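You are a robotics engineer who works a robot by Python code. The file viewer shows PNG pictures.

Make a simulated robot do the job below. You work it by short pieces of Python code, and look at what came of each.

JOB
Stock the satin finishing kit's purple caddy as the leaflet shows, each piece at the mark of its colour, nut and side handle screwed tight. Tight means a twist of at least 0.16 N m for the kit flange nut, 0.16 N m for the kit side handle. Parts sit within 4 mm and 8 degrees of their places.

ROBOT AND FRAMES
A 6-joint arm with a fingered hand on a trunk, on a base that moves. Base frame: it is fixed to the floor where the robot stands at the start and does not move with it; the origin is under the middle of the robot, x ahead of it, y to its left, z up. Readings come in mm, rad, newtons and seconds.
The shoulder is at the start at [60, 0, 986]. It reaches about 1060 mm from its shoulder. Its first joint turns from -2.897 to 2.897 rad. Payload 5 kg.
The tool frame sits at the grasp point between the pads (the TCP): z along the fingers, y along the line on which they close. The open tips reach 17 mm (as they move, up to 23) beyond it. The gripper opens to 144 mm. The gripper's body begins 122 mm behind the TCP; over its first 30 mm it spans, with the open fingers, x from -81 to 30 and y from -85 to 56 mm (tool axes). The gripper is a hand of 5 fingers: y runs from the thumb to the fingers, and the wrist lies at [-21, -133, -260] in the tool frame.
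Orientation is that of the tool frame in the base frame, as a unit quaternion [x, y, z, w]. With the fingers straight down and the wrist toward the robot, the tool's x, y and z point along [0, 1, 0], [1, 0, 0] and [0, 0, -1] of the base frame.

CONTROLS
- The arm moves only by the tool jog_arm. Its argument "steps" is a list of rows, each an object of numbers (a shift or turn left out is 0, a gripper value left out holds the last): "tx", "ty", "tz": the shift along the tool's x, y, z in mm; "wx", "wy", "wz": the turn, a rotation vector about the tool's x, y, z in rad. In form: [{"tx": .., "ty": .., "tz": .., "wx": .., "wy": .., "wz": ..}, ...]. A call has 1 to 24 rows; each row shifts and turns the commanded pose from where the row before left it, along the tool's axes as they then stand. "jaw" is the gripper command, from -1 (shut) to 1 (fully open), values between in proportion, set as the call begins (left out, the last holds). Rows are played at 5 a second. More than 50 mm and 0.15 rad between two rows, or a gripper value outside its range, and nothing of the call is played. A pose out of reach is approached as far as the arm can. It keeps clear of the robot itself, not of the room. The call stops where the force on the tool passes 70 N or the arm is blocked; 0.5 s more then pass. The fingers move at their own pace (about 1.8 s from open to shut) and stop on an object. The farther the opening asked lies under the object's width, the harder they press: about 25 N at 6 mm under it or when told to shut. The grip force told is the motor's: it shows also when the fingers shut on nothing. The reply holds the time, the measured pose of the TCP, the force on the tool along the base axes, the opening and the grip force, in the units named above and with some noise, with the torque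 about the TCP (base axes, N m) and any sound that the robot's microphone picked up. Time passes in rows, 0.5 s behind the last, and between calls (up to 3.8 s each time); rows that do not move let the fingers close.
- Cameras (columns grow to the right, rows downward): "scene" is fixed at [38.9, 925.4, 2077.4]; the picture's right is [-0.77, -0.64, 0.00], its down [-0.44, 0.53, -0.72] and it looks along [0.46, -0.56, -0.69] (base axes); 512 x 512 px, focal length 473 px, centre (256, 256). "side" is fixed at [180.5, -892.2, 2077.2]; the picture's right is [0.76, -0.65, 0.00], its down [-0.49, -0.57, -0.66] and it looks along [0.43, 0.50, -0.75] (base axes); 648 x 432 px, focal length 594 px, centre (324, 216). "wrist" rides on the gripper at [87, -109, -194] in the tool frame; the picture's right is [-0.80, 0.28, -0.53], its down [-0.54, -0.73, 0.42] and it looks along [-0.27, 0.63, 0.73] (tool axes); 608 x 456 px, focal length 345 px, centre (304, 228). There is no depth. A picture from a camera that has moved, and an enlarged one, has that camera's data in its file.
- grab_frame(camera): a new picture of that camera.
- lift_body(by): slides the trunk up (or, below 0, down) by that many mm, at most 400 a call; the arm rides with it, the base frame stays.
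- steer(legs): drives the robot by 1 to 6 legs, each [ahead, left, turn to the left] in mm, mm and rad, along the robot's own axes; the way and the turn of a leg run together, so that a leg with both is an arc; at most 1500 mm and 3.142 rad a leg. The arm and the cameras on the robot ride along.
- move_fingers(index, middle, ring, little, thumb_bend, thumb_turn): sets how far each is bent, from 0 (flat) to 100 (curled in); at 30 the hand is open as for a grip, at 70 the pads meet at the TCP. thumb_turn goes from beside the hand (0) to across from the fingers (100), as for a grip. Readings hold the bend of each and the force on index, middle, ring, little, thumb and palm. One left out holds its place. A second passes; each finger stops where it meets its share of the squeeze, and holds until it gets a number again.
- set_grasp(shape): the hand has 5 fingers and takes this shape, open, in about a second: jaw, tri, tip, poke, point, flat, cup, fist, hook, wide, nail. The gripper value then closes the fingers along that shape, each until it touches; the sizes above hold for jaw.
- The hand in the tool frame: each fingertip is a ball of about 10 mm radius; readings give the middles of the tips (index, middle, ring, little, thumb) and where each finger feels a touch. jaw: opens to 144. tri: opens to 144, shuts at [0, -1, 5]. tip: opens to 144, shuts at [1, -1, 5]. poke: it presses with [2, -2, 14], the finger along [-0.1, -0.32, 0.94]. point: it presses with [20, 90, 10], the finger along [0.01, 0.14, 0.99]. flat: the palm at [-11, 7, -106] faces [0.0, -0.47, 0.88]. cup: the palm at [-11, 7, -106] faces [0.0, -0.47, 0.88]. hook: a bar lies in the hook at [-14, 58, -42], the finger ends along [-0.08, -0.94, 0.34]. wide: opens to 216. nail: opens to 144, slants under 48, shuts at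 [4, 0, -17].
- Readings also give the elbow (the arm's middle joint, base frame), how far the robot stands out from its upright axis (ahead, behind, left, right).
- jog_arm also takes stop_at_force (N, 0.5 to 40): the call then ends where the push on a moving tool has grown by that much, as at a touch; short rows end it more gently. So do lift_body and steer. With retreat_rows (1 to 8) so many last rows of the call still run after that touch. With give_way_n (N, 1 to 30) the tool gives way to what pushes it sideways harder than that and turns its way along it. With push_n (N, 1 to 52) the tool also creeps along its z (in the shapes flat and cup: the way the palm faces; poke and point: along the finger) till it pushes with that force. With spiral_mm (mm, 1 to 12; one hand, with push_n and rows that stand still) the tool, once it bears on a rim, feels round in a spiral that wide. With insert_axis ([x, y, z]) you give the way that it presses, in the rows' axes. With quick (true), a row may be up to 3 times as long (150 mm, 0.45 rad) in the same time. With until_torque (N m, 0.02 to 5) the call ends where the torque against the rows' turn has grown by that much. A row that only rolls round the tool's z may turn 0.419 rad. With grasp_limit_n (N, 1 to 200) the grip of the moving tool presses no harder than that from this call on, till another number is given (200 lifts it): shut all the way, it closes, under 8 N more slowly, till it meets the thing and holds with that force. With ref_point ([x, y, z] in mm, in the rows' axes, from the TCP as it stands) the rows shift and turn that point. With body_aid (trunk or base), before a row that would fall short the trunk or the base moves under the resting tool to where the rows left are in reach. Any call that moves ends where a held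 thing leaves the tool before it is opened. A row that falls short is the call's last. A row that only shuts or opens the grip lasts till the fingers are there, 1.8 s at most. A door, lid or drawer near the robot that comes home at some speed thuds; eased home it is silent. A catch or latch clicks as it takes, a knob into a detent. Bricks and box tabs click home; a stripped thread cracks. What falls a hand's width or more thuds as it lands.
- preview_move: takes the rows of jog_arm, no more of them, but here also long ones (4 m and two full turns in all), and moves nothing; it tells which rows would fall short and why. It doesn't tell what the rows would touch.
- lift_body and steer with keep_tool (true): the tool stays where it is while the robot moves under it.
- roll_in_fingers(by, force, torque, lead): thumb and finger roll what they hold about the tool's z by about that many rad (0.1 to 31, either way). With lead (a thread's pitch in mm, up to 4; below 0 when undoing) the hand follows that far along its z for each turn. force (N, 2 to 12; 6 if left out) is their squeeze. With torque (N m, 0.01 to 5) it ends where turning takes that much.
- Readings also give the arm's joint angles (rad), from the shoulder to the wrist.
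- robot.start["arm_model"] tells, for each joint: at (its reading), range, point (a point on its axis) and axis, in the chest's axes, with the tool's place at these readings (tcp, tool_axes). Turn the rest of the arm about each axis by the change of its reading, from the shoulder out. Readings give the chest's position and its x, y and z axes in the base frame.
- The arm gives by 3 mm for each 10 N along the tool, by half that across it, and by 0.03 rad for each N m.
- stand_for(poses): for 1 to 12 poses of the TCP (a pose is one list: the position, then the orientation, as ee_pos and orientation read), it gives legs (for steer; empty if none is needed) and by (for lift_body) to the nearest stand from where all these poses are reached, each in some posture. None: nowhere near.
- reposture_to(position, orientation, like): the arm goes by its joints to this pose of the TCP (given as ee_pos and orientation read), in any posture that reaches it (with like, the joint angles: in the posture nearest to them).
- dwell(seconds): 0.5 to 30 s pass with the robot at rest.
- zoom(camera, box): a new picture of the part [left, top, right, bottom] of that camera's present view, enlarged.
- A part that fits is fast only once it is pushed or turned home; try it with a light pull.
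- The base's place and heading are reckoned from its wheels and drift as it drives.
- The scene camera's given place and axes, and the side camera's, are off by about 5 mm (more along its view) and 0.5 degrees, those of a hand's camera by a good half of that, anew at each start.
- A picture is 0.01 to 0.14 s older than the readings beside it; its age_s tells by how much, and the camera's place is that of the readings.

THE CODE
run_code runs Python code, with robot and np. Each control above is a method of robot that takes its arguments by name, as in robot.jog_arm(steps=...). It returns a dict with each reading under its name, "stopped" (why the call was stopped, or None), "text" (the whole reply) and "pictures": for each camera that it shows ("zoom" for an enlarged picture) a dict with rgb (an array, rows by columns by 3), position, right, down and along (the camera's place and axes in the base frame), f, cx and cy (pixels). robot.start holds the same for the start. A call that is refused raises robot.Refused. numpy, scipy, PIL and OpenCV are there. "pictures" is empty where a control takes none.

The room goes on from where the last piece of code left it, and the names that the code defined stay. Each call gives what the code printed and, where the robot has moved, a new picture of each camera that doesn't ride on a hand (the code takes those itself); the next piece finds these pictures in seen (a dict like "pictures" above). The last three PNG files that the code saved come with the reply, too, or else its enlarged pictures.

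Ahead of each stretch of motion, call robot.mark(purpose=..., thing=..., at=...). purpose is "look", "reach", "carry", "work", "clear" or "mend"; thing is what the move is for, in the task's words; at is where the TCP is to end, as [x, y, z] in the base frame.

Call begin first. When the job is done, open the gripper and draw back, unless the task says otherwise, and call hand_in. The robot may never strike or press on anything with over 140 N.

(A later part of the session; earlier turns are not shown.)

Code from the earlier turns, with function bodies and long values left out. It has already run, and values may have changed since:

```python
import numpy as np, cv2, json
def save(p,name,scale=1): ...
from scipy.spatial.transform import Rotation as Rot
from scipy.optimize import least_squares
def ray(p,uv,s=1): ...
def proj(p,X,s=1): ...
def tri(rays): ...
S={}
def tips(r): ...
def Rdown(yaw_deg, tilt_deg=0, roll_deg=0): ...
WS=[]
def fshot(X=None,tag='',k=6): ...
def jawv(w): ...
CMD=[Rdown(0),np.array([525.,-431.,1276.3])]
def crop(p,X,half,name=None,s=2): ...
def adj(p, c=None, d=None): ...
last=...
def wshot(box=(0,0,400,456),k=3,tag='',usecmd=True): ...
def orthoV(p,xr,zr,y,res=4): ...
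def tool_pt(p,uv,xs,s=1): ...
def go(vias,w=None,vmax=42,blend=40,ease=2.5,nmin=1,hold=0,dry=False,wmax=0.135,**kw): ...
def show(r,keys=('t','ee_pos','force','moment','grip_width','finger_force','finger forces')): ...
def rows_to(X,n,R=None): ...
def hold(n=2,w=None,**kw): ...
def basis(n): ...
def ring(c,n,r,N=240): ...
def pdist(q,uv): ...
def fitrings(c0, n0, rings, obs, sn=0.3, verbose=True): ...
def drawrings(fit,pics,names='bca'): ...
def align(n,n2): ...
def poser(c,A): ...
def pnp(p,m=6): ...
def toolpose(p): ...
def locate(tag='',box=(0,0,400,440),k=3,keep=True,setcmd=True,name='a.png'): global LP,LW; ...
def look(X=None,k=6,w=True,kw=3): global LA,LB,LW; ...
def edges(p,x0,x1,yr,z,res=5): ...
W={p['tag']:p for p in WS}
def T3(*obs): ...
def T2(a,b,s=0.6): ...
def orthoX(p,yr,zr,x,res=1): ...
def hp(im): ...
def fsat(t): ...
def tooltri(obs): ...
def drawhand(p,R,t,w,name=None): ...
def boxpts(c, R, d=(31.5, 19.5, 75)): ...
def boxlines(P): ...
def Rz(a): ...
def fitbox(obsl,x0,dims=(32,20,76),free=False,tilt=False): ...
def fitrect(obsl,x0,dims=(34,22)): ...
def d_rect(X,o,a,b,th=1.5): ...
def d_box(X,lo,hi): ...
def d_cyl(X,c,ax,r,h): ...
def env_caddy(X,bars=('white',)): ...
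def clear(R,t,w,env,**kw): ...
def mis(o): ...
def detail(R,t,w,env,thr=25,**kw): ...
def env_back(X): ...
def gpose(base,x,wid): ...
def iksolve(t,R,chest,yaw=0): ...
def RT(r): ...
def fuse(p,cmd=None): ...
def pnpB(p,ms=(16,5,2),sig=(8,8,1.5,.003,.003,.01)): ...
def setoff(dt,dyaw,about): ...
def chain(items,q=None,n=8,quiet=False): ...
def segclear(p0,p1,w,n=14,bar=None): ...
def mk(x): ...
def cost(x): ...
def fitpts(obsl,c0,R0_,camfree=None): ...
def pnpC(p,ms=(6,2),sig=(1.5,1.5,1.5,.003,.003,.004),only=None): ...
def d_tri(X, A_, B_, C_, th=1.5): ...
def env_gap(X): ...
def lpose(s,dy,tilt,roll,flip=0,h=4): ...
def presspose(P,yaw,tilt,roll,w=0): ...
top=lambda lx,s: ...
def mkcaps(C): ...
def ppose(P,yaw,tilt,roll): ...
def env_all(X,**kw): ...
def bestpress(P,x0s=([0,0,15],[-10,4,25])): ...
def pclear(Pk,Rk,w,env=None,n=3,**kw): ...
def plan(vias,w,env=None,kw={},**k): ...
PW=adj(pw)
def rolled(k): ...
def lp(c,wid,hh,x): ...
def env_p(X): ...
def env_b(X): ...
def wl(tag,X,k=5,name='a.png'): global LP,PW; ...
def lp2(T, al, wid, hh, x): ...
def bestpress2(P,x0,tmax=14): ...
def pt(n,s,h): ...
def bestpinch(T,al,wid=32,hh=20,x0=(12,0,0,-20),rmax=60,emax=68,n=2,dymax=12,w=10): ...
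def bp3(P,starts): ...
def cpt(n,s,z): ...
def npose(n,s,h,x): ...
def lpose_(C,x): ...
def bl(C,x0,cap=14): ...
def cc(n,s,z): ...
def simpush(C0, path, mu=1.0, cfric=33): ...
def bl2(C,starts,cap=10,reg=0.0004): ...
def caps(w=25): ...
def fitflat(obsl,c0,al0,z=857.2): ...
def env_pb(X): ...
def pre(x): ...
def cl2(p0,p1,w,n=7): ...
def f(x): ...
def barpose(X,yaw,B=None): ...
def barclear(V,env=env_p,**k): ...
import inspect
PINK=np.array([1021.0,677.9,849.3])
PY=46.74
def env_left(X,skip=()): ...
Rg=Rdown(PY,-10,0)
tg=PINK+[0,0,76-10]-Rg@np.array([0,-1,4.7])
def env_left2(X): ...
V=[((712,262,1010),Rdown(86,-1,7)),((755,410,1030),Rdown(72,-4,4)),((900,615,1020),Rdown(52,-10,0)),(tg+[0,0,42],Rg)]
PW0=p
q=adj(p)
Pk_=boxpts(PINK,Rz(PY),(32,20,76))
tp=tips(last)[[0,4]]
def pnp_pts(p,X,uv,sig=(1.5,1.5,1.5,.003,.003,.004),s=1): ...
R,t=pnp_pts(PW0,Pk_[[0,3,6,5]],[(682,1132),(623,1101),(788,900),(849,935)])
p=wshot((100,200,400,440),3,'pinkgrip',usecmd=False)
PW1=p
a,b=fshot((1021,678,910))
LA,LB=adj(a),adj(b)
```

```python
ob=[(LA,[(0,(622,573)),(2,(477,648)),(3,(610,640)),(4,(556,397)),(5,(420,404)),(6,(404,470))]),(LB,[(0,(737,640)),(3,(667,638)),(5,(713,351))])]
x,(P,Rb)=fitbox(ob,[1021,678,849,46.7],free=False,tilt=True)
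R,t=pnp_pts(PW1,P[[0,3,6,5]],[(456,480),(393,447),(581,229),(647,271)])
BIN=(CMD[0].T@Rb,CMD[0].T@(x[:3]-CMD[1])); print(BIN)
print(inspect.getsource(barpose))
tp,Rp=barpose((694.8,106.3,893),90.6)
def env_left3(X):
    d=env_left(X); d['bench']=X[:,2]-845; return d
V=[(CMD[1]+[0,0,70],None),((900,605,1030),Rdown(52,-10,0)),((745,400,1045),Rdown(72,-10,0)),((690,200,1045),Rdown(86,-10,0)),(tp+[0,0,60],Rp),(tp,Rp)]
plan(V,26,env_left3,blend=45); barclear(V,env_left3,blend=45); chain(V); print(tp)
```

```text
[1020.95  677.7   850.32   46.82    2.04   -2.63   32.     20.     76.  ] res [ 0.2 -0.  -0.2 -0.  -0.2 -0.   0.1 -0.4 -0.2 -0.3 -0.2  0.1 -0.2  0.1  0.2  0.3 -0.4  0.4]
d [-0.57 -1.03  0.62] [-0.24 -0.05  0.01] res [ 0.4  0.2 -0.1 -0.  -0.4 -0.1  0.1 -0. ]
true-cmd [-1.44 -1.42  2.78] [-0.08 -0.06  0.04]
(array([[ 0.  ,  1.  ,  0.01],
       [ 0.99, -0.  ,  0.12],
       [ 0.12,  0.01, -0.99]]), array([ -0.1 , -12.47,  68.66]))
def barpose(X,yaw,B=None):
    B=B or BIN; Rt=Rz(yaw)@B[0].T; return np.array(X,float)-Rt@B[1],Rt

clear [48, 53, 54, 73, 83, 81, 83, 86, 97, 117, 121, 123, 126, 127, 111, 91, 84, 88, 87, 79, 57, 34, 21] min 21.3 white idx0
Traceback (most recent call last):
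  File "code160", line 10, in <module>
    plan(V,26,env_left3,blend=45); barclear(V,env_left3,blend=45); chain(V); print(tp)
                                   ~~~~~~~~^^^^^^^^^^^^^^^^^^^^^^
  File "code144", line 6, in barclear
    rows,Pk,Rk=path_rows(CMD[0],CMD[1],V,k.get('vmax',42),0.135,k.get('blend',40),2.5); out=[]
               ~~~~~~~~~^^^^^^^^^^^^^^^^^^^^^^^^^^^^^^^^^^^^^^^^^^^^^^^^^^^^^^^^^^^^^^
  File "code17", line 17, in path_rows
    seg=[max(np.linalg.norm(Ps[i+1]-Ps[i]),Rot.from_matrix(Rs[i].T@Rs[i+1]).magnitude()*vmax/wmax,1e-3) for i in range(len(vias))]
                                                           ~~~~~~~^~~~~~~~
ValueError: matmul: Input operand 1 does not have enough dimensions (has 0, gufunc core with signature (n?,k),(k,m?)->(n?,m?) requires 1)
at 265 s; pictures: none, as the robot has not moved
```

```python
CMD[0],CMD[1]=R,t
BIN=(R.T@Rb,R.T@(x[:3]-t))
tp,Rp=barpose((694.8,106.3,889),90.6)
V=[(CMD[1]+[0,0,70],CMD[0]),((900,605,1030),Rdown(52,-10,0)),((745,400,1045),Rdown(72,-9,0)),((692,190,1048),Rdown(86,-8,0)),(tp+[0,0,75],Rp),(tp,Rp)]
c1=plan(V,26,env_left3,blend=40); c2=barclear(V,env_left3,blend=40); chain(V); print(tp)
rows,Pk,Rk=go(V,dry=True,blend=40); print(Pk[-8:].round(1))
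```

```text
clear [50, 55, 55, 74, 83, 81, 83, 87, 99, 119, 122, 124, 126, 128, 105, 88, 86, 90, 93, 83, 57, 33, 21] min 21.0 white idx0
bar [45, 45, 46, 55, 60, 78, 79, 68, 65, 67, 69, 72, 74, 75, 76, 51, 39, 43, 41, 33, 22, 12, 8]
[1020.  677.  993.] [-0.6   0.85  0.92  0.11  0.67 -0.57] err 0.0 0.0 minbend 0.54
[ 900  605 1030] [-0.59  0.4   1.55  0.41  0.53 -0.86] err 0.0 0.0 minbend 0.53
[ 745  400 1045] [-0.24 -0.11  2.12  0.65  1.02 -1.82] err 0.0 0.0 minbend 0.56
[ 692  190 1048] [ 0.31 -0.12  2.12  0.24  1.71 -2.56] err 0.0 0.0 minbend 1.11
[ 695.  109. 1037.] [ 0.46  0.01  2.    0.06  1.88 -2.8 ] err 0.0 0.0 minbend 1.74
[695. 109. 962.] [ 0.46  0.1   2.1   0.16  1.68 -2.82] err 0.0 0.0 minbend 1.68
[695.26 108.8  961.54]
22 rows; every row is in reach
fingertips at the last pose, as now bent (base frame): [[694.0, 135.0, 954.0], [708.0, 100.0, 1034.0], [731.0, 96.0, 1043.0], [747.0, 95.0, 1052.0], [696.0, 87.0, 951.0]]
[[ 717.1  289.5 1046.6]
 [ 707.1  249.9 1047.1]
 [ 697.7  210.2 1047.4]
 [ 693.5  169.8 1044.8]
 [ 694.4  130.  1036.8]
 [ 695.2  109.1 1004. ]
 [ 695.3  108.8  974.6]
 [ 695.3  108.8  961.5]]
at 265 s; pictures: scene, side
```

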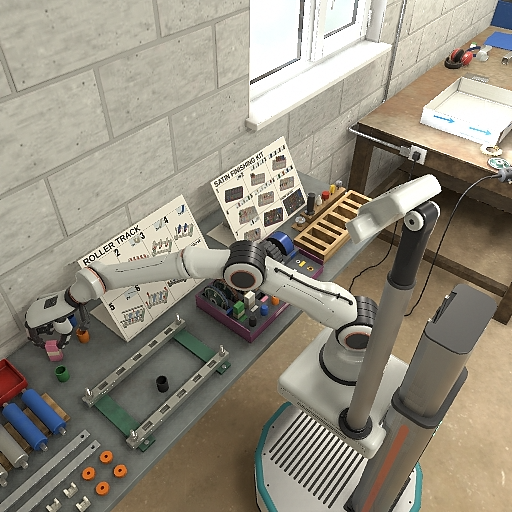

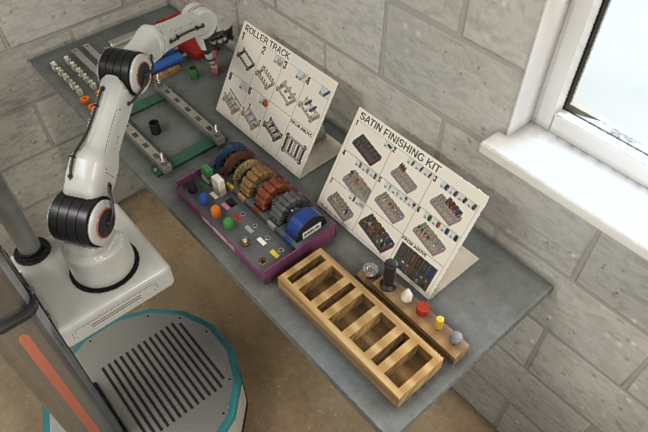

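```python
robot.mark(purpose='carry',thing='pink bar',at=[float(v) for v in tp-[0,0,22]])
r=go(V,blend=40)
R,t=wl('pink2',(695,106,900),4,'c.png')
a,b=fshot((695,106,905)); LA,LB=adj(a),adj(b)
Pg=boxpts(t+R@BIN[1],R@BIN[0],(32,20,76)); Pp=boxpts((694.8,106.3,881),Rz(90.6),(33.2,21.1,0))
save(LA,'a.png',2); save(LB,'b.png',2)
for n,p in(('LA',LA),('LB',LB),('PW',PW)): print(n,'bar',proj(p,Pg,2).round().tolist(),'pocket',proj(p,Pp[:4],2).round().tolist())
```

```text
t 270.9 | ee_pos [695.7, 114.9, 958.0] | force [1.1, -0.5, -0.7] | moment [-0.01, 0.02, 0.02] | grip_width 25.4 | finger_force 11.7 | finger forces [11.1, 0.0, 0.1, 0.1, 11.1, 0.1] | yaw 90.6 tilt 7.1
    touch: [[1.3, 13.2, 4.5], -, -, -, [1.0, -18.2, 5.3]]
    meas-cmd [-0.48  2.72 -3.54] [ 0.42 -0.12  0.11]
marks {'h_red': 0.0, 'tag_white': 0.1, 'tag_pink': 0.1, 'tag_red': 0.1} d [-0.35 -1.3   0.64] [-0.01  0.01 -0.14]
true-cmd [-0.12  1.85 -3.2 ] [ 0.37 -0.13  0.02]
LA bar [[498.0, 500.0], [425.0, 565.0], [481.0, 601.0], [553.0, 534.0], [504.0, 311.0], [429.0, 377.0], [487.0, 412.0], [561.0, 346.0]] pocket [[503.0, 504.0], [427.0, 573.0], [486.0, 610.0], [561.0, 540.0]]
LB bar [[758.0, 496.0], [676.0, 418.0], [604.0, 461.0], [686.0, 540.0], [719.0, 263.0], [634.0, 184.0], [559.0, 227.0], [643.0, 307.0]] pocket [[770.0, 516.0], [685.0, 436.0], [609.0, 481.0], [693.0, 562.0]]
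PW bar [[582.0, 667.0], [679.0, 385.0], [521.0, 297.0], [408.0, 577.0], [1011.0, 424.0], [1088.0, 107.0], [906.0, -5.0], [808.0, 307.0]] pocket [[554.0, 709.0], [656.0, 416.0], [490.0, 324.0], [372.0, 615.0]]
at 271 s; pictures: scene, side, c.png, a.png, b.png
```

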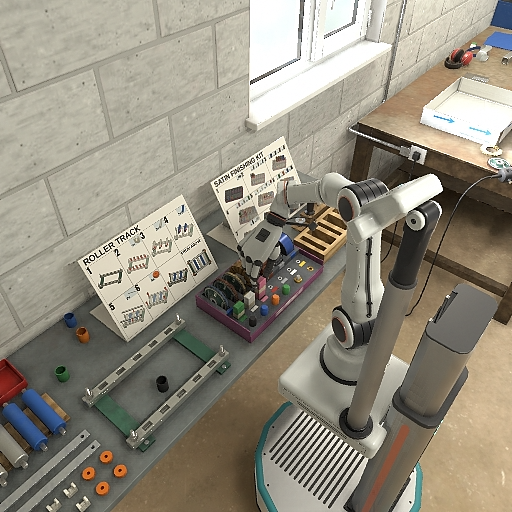

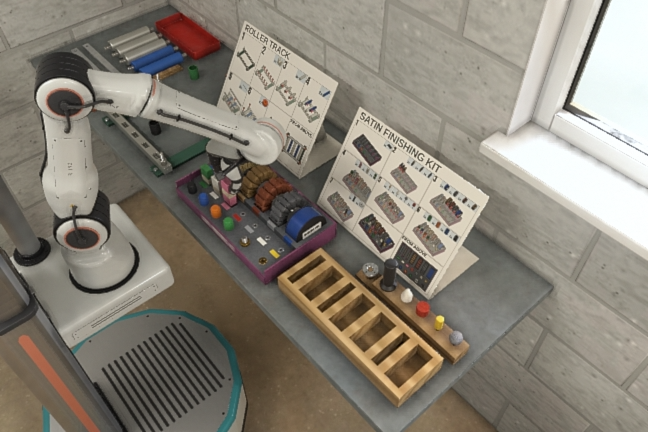

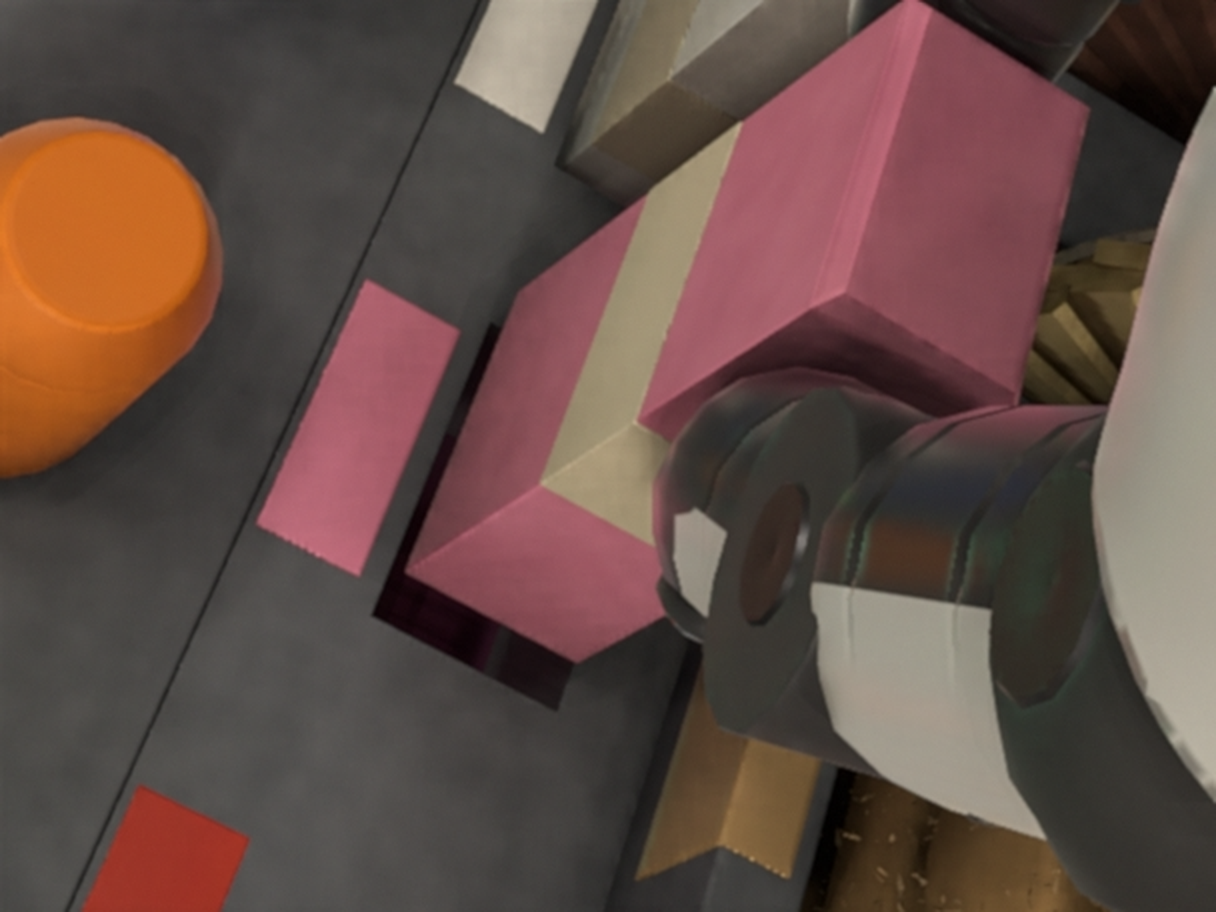

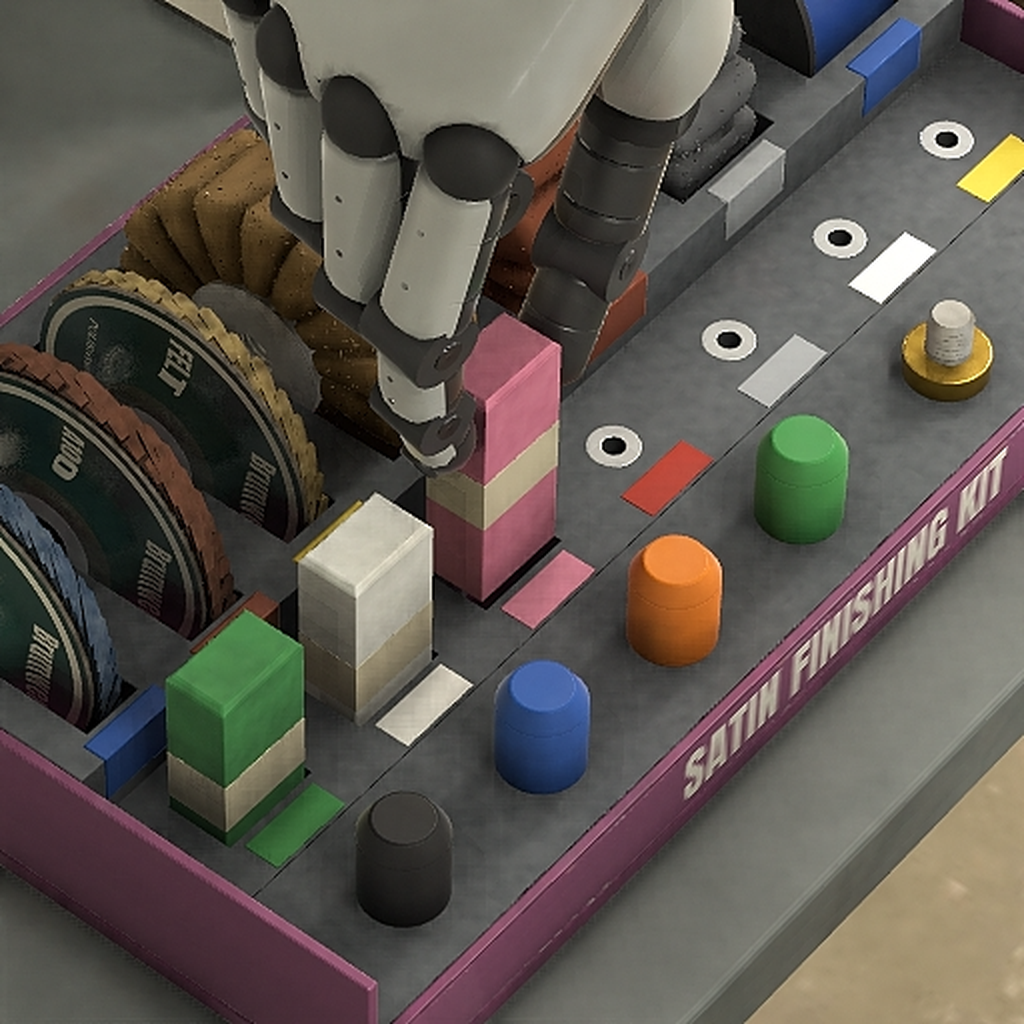

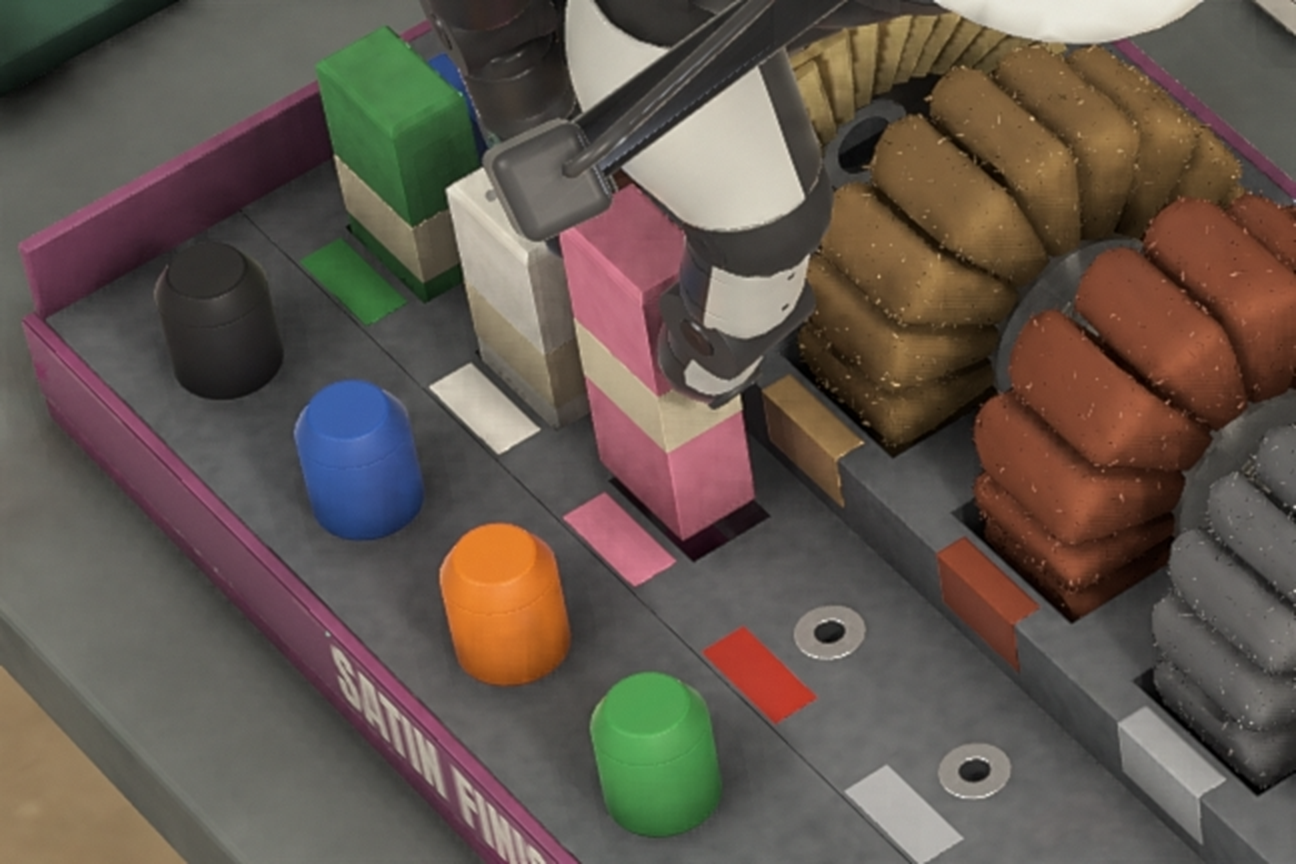

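```python
pk=fitrect([(LA,[(2,(486,609)),(3,(561,540))]),(LB,[(0,(769,515)),(2,(611,481)),(3,(694,561))]),(PW,[(0,(556,711)),(2,(490,324)),(3,(372,615))])],[694.8,106.3,881,90.6],dims=(33.2,21.1))
ob=[(LA,[(1,(427,566)),(2,(482,601)),(3,(554,534)),(4,(505,314)),(7,(561,346))]),(LB,[(0,(755,497)),(2,(601,461)),(3,(683,540)),(6,(559,229)),(7,(642,306))]),(PW,[(0,(578,662)),(2,(519,293)),(3,(406,572)),(5,(1089,107))])]
x,(P,Rb)=fitbox(ob,[694,108,886,90.6],free=True,tilt=True)
CMD[0],CMD[1]=R,t
ps=poser(x[:3],Rz(pk[3])@Rb.T)
for foot in (870,866,862):
    tt,RR=ps((pk[0],pk[1],foot)); print(foot,[clear(RR,tt,w,env_caddy,bars=('white','green')) for w in(26,34)])
```

```text
pocket [694.91 106.2  881.13  90.57  32.99  21.08] res [ 0.1 -0.1 -0.  -0.   0.3  0.2 -0.2 -0.1 -0.1  0.1 -0.  -0.2  0.1  0.2  0.1 -0. ]
[694.22 108.69 886.1   90.57   0.34   0.23  31.88  19.81  75.51] res [-0.   0.   0.1 -0.1  0.1  0.2 -0.2 -0.3  0.1  0.2  0.  -0.   0.2 -0.1  0.  -0.1 -0.  -0.3  0.1  0.2 -0.1 -0.1 -0.1  0.  -0.  -0.  -0.4 -0. ]
870 [(np.float64(5.948403757155225), 'white', 0), (np.float64(3.1593204494296785), 'white', 0)]
866 [(np.float64(4.129427593124738), 'white', 0), (np.float64(0.7102314811631665), 'white', 0)]
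862 [(np.float64(1.922364884107802), 'white', 0), (np.float64(-0.6058314860005307), 'white', 0)]
at 271 s; pictures: none, as the robot has not moved
```

```python
tt,RR=ps((pk[0],pk[1],883.3)); r=go([(tt,RR)],vmax=5)
Bp=(R.T@Rb,R.T@(x[:3]-t))
R2,t2=wl('pink3',(695,106,900),4,'c.png'); e=t2+R2@Bp[1]-[pk[0],pk[1],883.3]; print('foot error',e)
if np.abs(e[:2]).max()<1.5:
    c0=CMD[1]-[e[0],e[1],0]
    r=go([(c0+[0,0,-0.7],None),(c0+[0,0,-16.5-e[2]],None)],vmax=3,blend=0.4,ease=1,stop_at_force=5); print(r['stopped'])
a,b=fshot((695,106,905)); LA,LB=adj(a),adj(b)
save(LA,'a.png',2); save(LB,'b.png',2)
```

```text
t 271.6 | ee_pos [694.3, 113.6, 954.9] | force [0.1, 0.5, -0.7] | moment [0.05, -0.02, -0.02] | grip_width 25.4 | finger_force 12.2 | finger forces [11.0, 0.1, 0.0, 0.1, 11.1, 0.0] | yaw 90.7 tilt 6.5
    touch: [[0.4, 13.5, 5.4], -, -, -, [0.5, -18.3, 4.6]]
    meas-cmd [-2.16  1.63 -0.63] [-0.19 -0.11  0.05]
marks {'h_red': 0.1, 'tag_green': 0.0, 'tag_white': 0.1, 'tag_pink': 0.0, 'tag_red': 0.1} d [ 0.06 -1.    0.25] [-0.   -0.01 -0.15]
true-cmd [-0.09  0.04  0.36] [-0.12 -0.1  -0.04]
foot error [ 0.02 -0.11  0.37]
t 273.3 | ee_pos [697.2, 112.6, 939.5] | force [-0.2, 0.6, -0.4] | moment [0.01, 0.03, 0.02] | grip_width 25.4 | finger_force 12.4 | finger forces [11.1, 0.1, 0.0, 0.0, 11.1, 0.0] | yaw 90.7 tilt 6.7
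    touch: [[0.7, 12.9, 4.9], -, -, -, [1.2, -18.6, 4.6]]
    meas-cmd [0.76 0.51 0.84] [-0.07 -0.11  0.05]
None
at 273 s; pictures: scene, side, c.png, a.png, b.png
```

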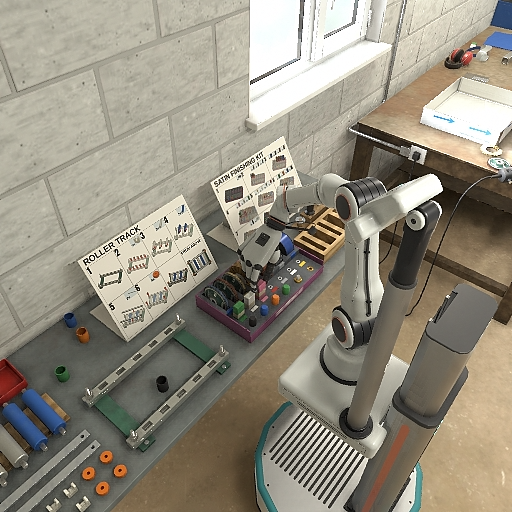

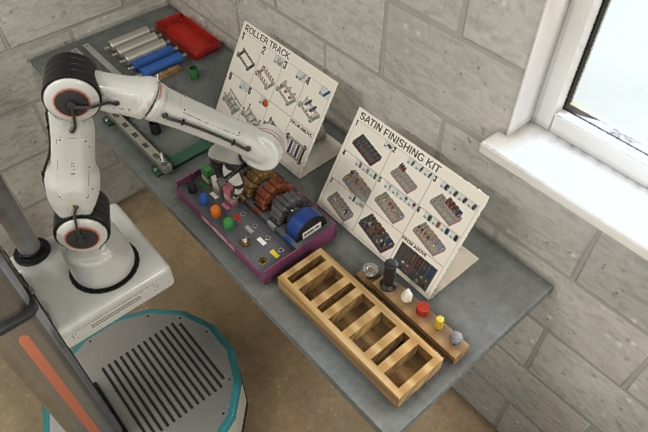

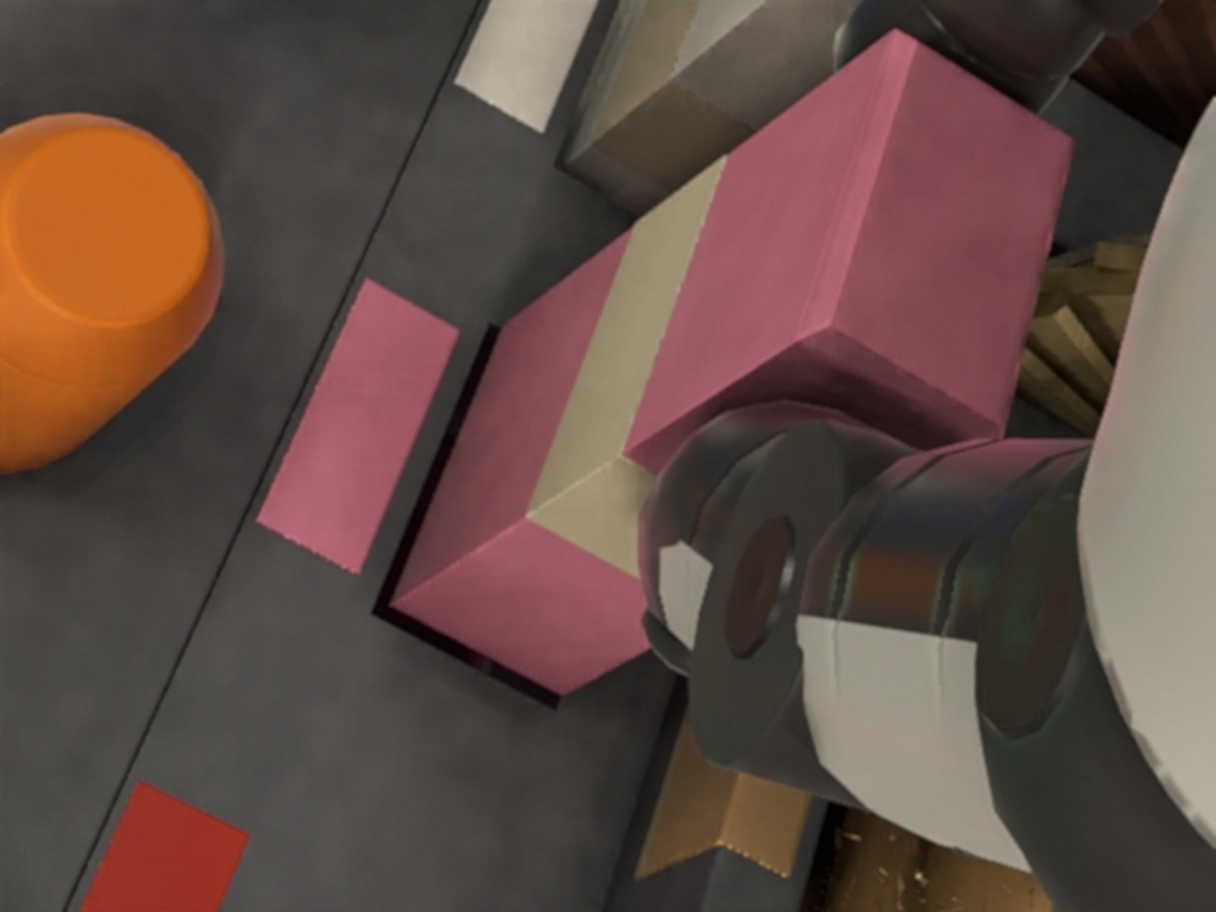

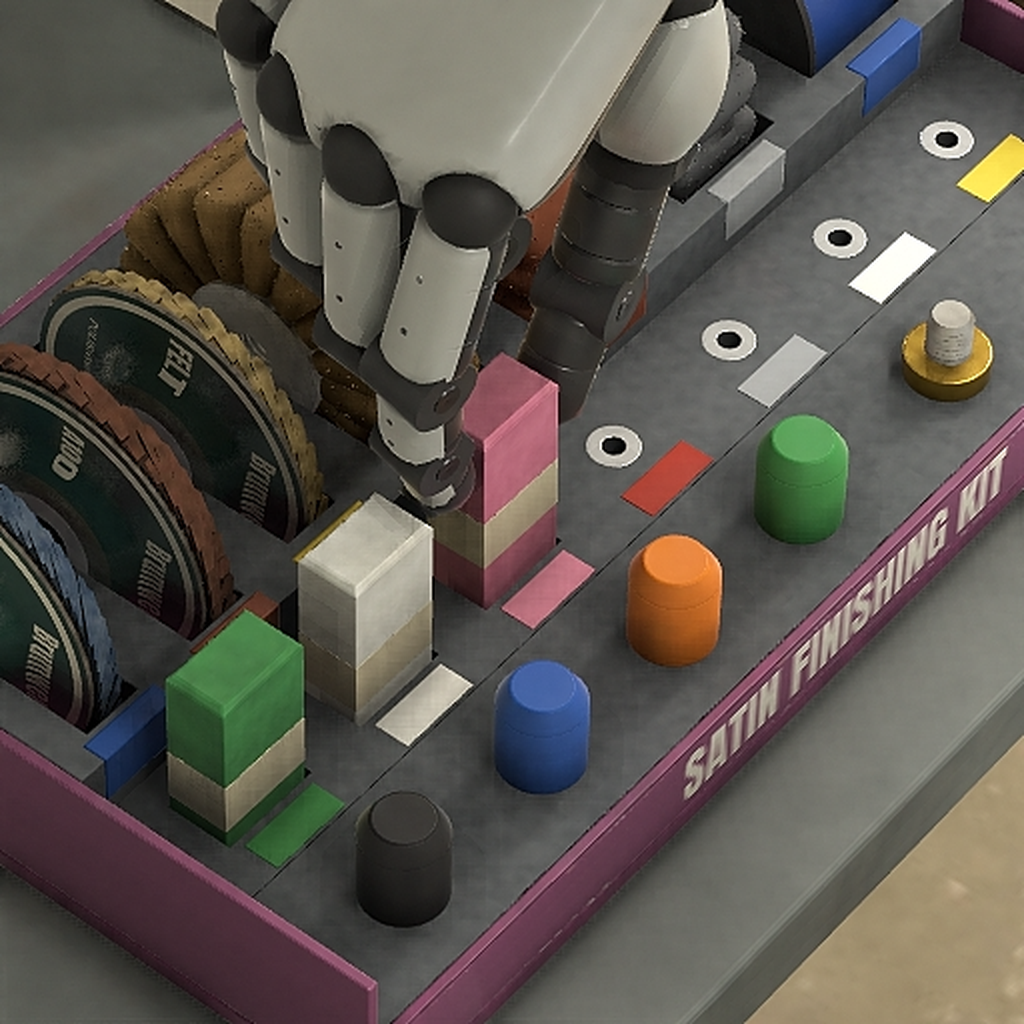

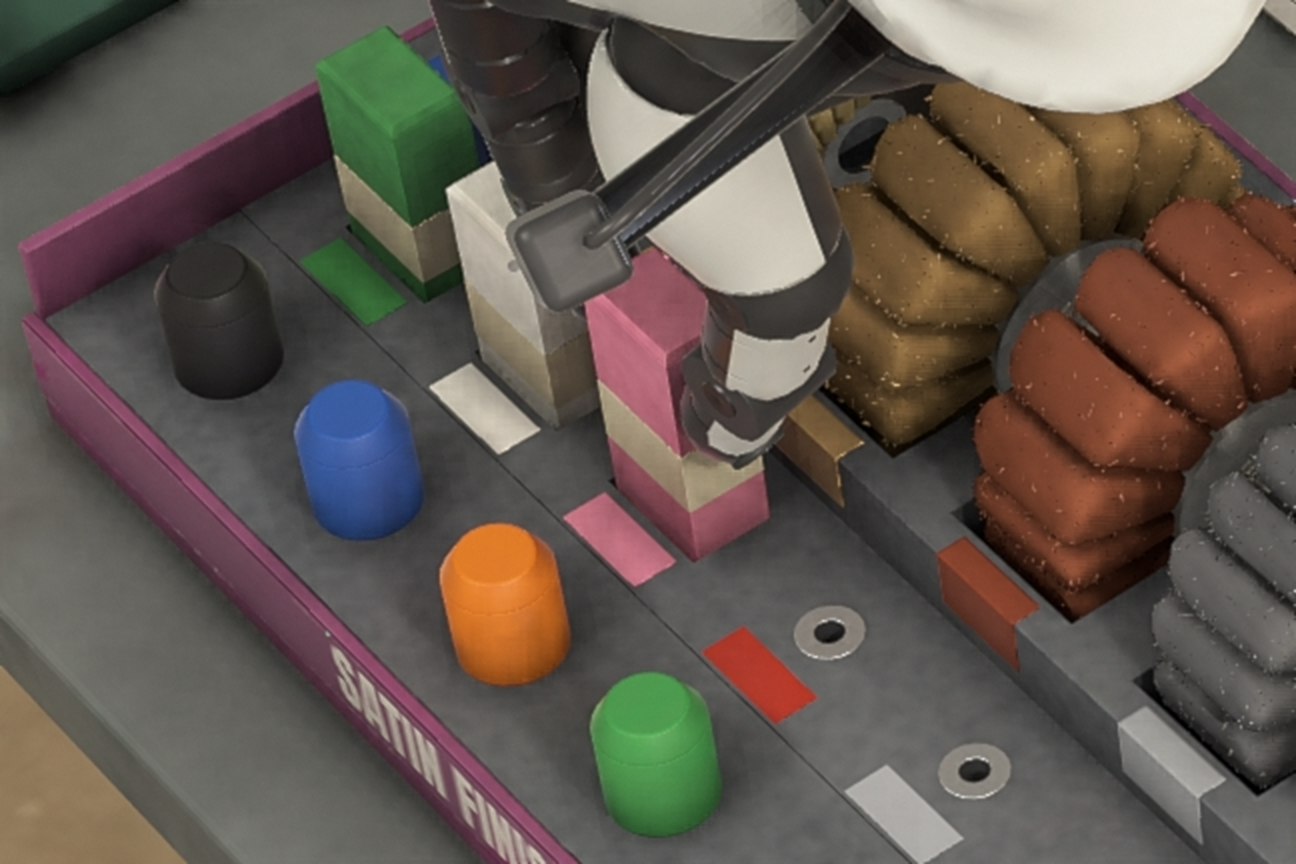

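```python
robot.mark(purpose='clear',thing='pink bar',at=[float(v) for v in CMD[1]+[0,0,35]])
r=go([(CMD[1]+[0,-1.0,0.5],None)],w=35,nmin=2)
a,b=fshot((695,106,905)); LA,LB=adj(a),adj(b); save(LB,'c.png',2)
a,b=fshot((829,-470,900)); RA,RB=adj(a),adj(b)
save(RA,'a.png',2); save(RB,'b.png',2)
```

```text
t 275.7 | ee_pos [696.2, 112.7, 938.5] | force [-0.8, -0.6, 0.7] | moment [0.0, 0.02, 0.04] | grip_width 33.5 | finger_force 0.1 | finger forces [0.9, 0.1, 0.1, 0.0, 0.0, 0.0] | yaw 90.7 tilt 6.7
    touch: [[1.0, 39.1, 5.9], -, -, -, -]
    meas-cmd [-0.24  1.62 -0.66] [-0.07 -0.11  0.05]
at 276 s; pictures: scene, side, c.png, a.png, b.png
```

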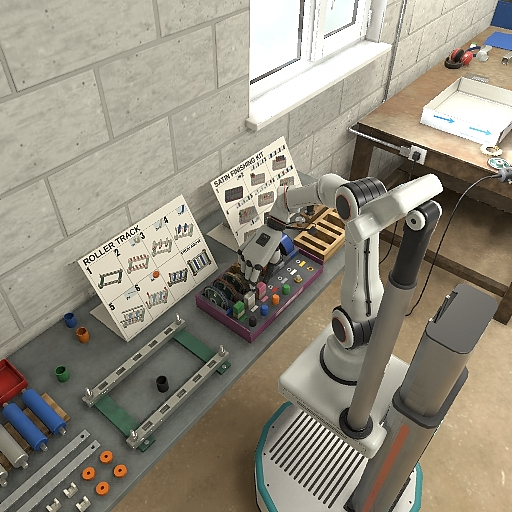

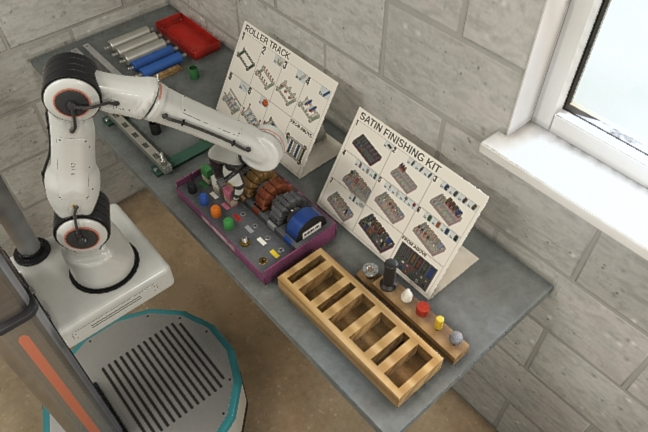

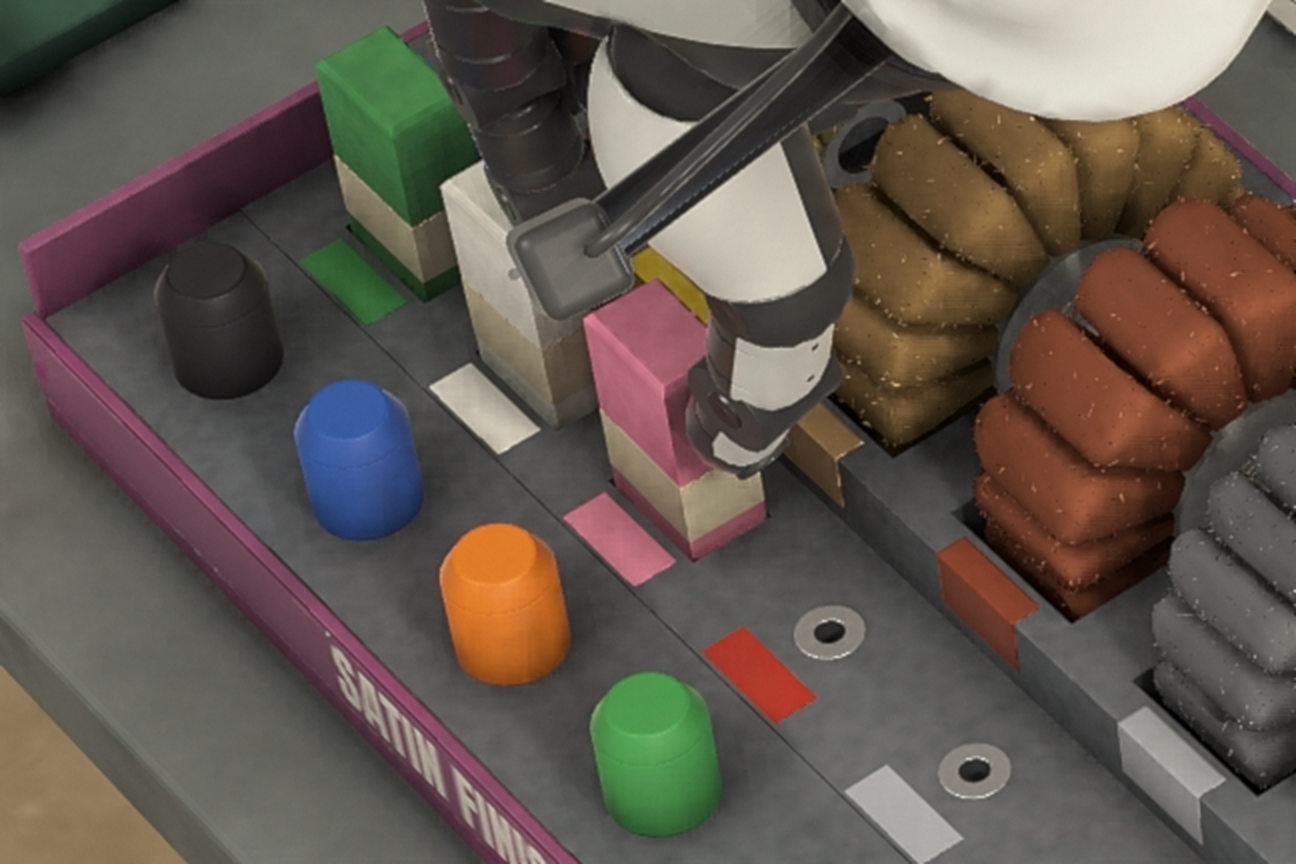

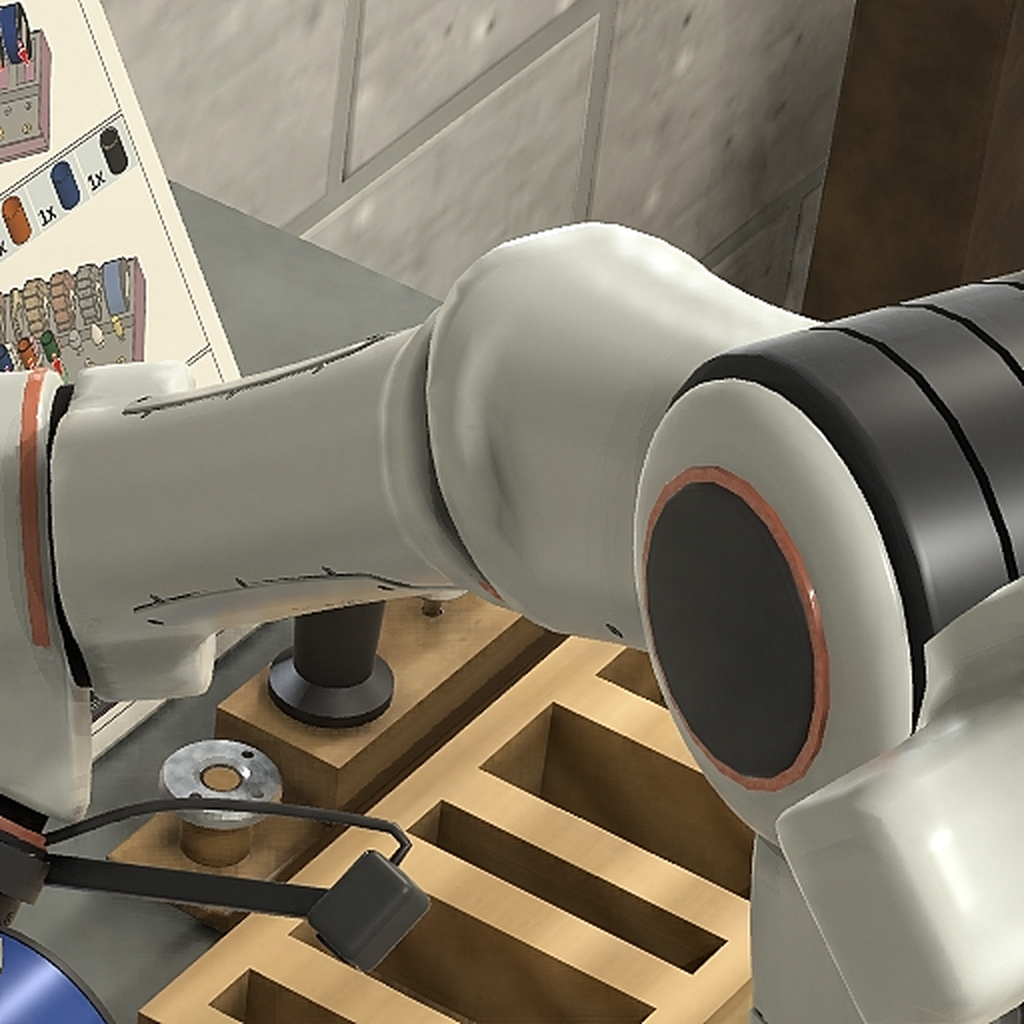

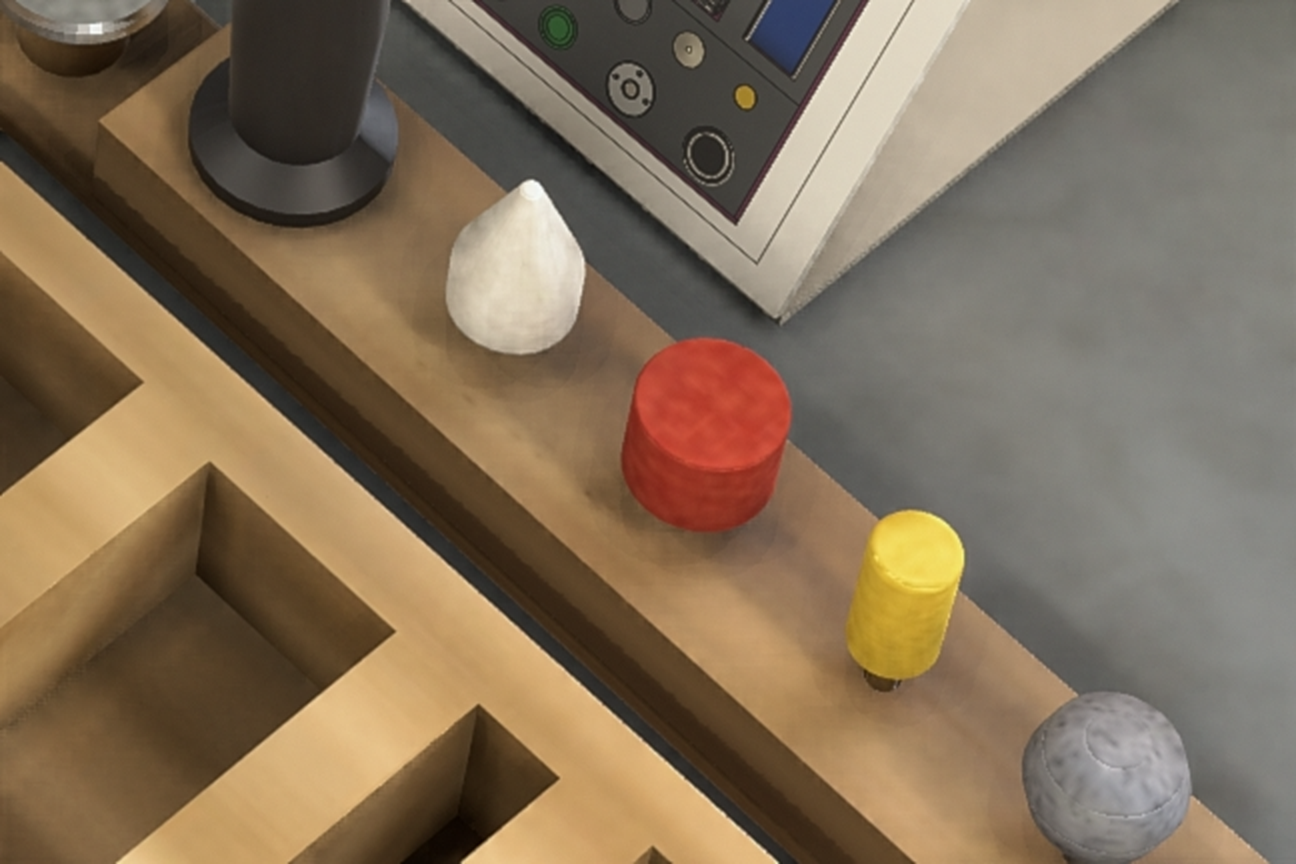

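```python
print([(k,v['rgb'].shape,round(v['f'])) for k,v in S.items()])
print([(k,v['rgb'].shape,round(v['f'])) for k,v in W.items()])
print([(i,p.get('tag'),p['rgb'].shape) for i,p in enumerate(WS)])
X=np.array([829,-470,900.])
for nm,p in [('S'+k,v) for k,v in S.items()]+[('W'+k,v) for k,v in W.items()]+[('WS%d'%i,v) for i,v in enumerate(WS)]:
    try:
        q=adj(p); uv=proj(q,X); d=(X-q['position'])@q['along']; H,Wd=p['rgb'].shape[:2]
        if d>0 and 0<uv[0]<Wd and 0<uv[1]<H: print(nm,uv.round(),round(d),'px/mm',round(q['f']/d,2))
    except Exception as e: print(nm,e)
```

```text
[('sc_caddy', (512, 512, 3), 1731), ('sd_caddy', (432, 648, 3), 1654), ('sc_rack', (512, 512, 3), 2308), ('sd_rack', (432, 648, 3), 1508), ('sc_left', (512, 512, 3), 1346), ('sd_left', (432, 648, 3), 1508), ('sc_gb', (512, 512, 3), 2851), ('sd_gb', (432, 648, 3), 2331), ('sc', (512, 512, 3), 473), ('sd', (432, 648, 3), 594), ('w0', (456, 608, 3), 345), ('sd_hand', (432, 648, 3), 1538), ('sc_hand', (512, 512, 3), 2376), ('w0z', (456, 608, 3), 874), ('SC', (2040, 2280, 3), 2840), ('SD', (2400, 2400, 3), 3561), ('W0', (1080, 1600, 3), 1380), ('sc_body', (512, 512, 3), 1262), ('sd_body', (432, 648, 3), 1409), ('A2', (1368, 1200, 3), 1035), ('A1', (1200, 1200, 3), 1035), ('gb1', (456, 608, 3), 2068), ('A3', (1368, 1200, 3), 1035), ('B1', (1320, 1200, 3), 1035), ('B2', (1320, 1200, 3), 1035)]
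[('A0', (1200, 1200, 3), 1035), ('A1', (1200, 1200, 3), 1035), ('A2', (1368, 1200, 3), 1035), ('A3', (1368, 1200, 3), 1035), ('A4', (1320, 1200, 3), 1035), ('A5', (1320, 1200, 3), 1035), ('A6', (1320, 1200, 3), 1035), ('A7', (1320, 1200, 3), 1035), ('A8', (1320, 1200, 3), 1035), ('A9', (1320, 1200, 3), 1035), ('A10', (1320, 1200, 3), 1035), ('A11', (1320, 1200, 3), 1035), ('A12', (1320, 1200, 3), 1035), ('A13', (1320, 1200, 3), 1035), ('A14', (1320, 1200, 3), 1035), ('A15', (1320, 1200, 3), 1035), ('A16', (1320, 1200, 3), 1035)]
[(0, 'A0', (1200, 1200, 3)), (1, 'A1', (1200, 1200, 3)), (2, 'A2', (1368, 1200, 3)), (3, 'A3', (1368, 1200, 3)), (4, 'A4', (1320, 1200, 3)), (5, 'A5', (1320, 1200, 3)), (6, 'A6', (1320, 1200, 3)), (7, 'A7', (1320, 1200, 3)), (8, 'A8', (1320, 1200, 3)), (9, 'A9', (1320, 1200, 3)), (10, 'A10', (1320, 1200, 3)), (11, 'A11', (1320, 1200, 3)), (12, 'A12', (1320, 1200, 3)), (13, 'A13', (1320, 1200, 3)), (14, 'A14', (1320, 1200, 3)), (15, 'A15', (1320, 1200, 3)), (16, 'A16', (1320, 1200, 3)), (17, 'wb0', (1320, 1200, 3)), (18, 'wb1', (1320, 1200, 3)), (19, 'wb2', (1320, 1200, 3)), (20, 'B0', (1320, 1200, 3)), (21, 'B1', (1320, 1200, 3)), (22, 'B2', (1320, 1200, 3)), (23, 'B3', (1320, 1200, 3)), (24, 'B4', (1320, 1200, 3)), (25, 'B5', (1320, 1200, 3)), (26, 'B6', (1320, 1200, 3)), (27, 'B6', (1320, 1200, 3)), (28, 'B7', (1320, 1200, 3)), (29, 'B8', (1320, 1200, 3)), (30, 'B9', (1320, 1200, 3)), (31, 'B10', (1320, 1200, 3)), (32, 'B11', (1320, 1200, 3)), (33, 'B12', (1320, 1200, 3)), (34, 'B13', (1320, 1200, 3)), (35, 'B14', (1320, 1200, 3)), (36, 'B15', (1320, 1200, 3)), (37, 'B16', (1320, 1200, 3)), (38, 'B17', (1320, 1200, 3)), (39, 'B18', (1320, 1200, 3)), (40, 'B19', (1320, 1200, 3)), (41, 'B20', (1320, 1200, 3)), (42, 'B21', (1320, 1200, 3)), (43, 'B22',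 (1320, 1200, 3)), (44, 'B23', (1320, 1200, 3)), (45, 'green2', (1320, 1200, 3)), (46, 'green3', (1320, 1200, 3)), (47, 'pink', (1320, 1200, 3)), (48, 'pinkgrip', (720, 900, 3)), (49, 'pink2', (1320, 1200, 3)), (50, 'pink3', (1320, 1200, 3))]
Ssc_caddy 'cam'
Ssd_caddy 'cam'
Ssc_rack 'cam'
Ssd_rack 'cam'
Ssc_left 'cam'
Ssd_left 'cam'
Ssc_gb 'cam'
Ssd_gb 'cam'
Ssc [324. 197.] 1951 px/mm 0.24
Ssd [421. 309.] 1371 px/mm 0.43
Sw0 'cam'
Ssd_hand 'cam'
Ssc_hand 'cam'
Sw0z 'cam'
SSC [1827.  462.] 1951 px/mm 1.46
SSD [1804. 1793.] 1371 px/mm 2.6
SW0 [1298.  651.] 794 px/mm 1.74
Ssc_body 'cam'
Ssd_body 'cam'
SA2 [608. 451.] 379 px/mm 2.73
SA1 [627. 585.] 516 px/mm 2.01
WA0 [787. 701.] 712 px/mm 1.45
WA1 [627. 585.] 516 px/mm 2.01
WA2 [608. 451.] 379 px/mm 2.73
WA5 [1035.  118.] 723 px/mm 1.43
WA6 [252. 823.] 246 px/mm 4.21
WA8 [526. 529.] 334 px/mm 3.1
WA11 [998. 226.] 624 px/mm 1.66
WA12 [997. 203.] 611 px/mm 1.69
WA13 [403. 673.] 284 px/mm 3.65
WA15 [ 110. 1052.] 219 px/mm 4.72
WS0 [787. 701.] 712 px/mm 1.45
WS1 [627. 585.] 516 px/mm 2.01
WS2 [608. 451.] 379 px/mm 2.73
WS5 [1035.  118.] 723 px/mm 1.43
WS6 [252. 823.] 246 px/mm 4.21
WS8 [526. 529.] 334 px/mm 3.1
WS11 [998. 226.] 624 px/mm 1.66
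WS12 [997. 203.] 611 px/mm 1.69
WS13 [403. 673.] 284 px/mm 3.65
WS15 [ 110. 1052.] 219 px/mm 4.72
at 276 s; pictures: none, as the robot has not moved
```

```python
Q6=crop(adj(W['A6']),(829,-490,900),330,'a.png',2)
Q13=crop(adj(W['A13']),(829,-490,900),300,'b.png',2)
QS=crop(adj(S['SC']),(829,-470,900),170,'c.png',4)
for q in(Q6,Q13,QS): print(q['position'].round(),q['rgb'].shape)
```

```text
[ 787. -385. 1178.] (660, 637, 3)
[ 790. -329. 1181.] (600, 600, 3)
[  40.  926. 2073.] (340, 340, 3)
at 276 s; pictures: a.png, b.png, c.png
```

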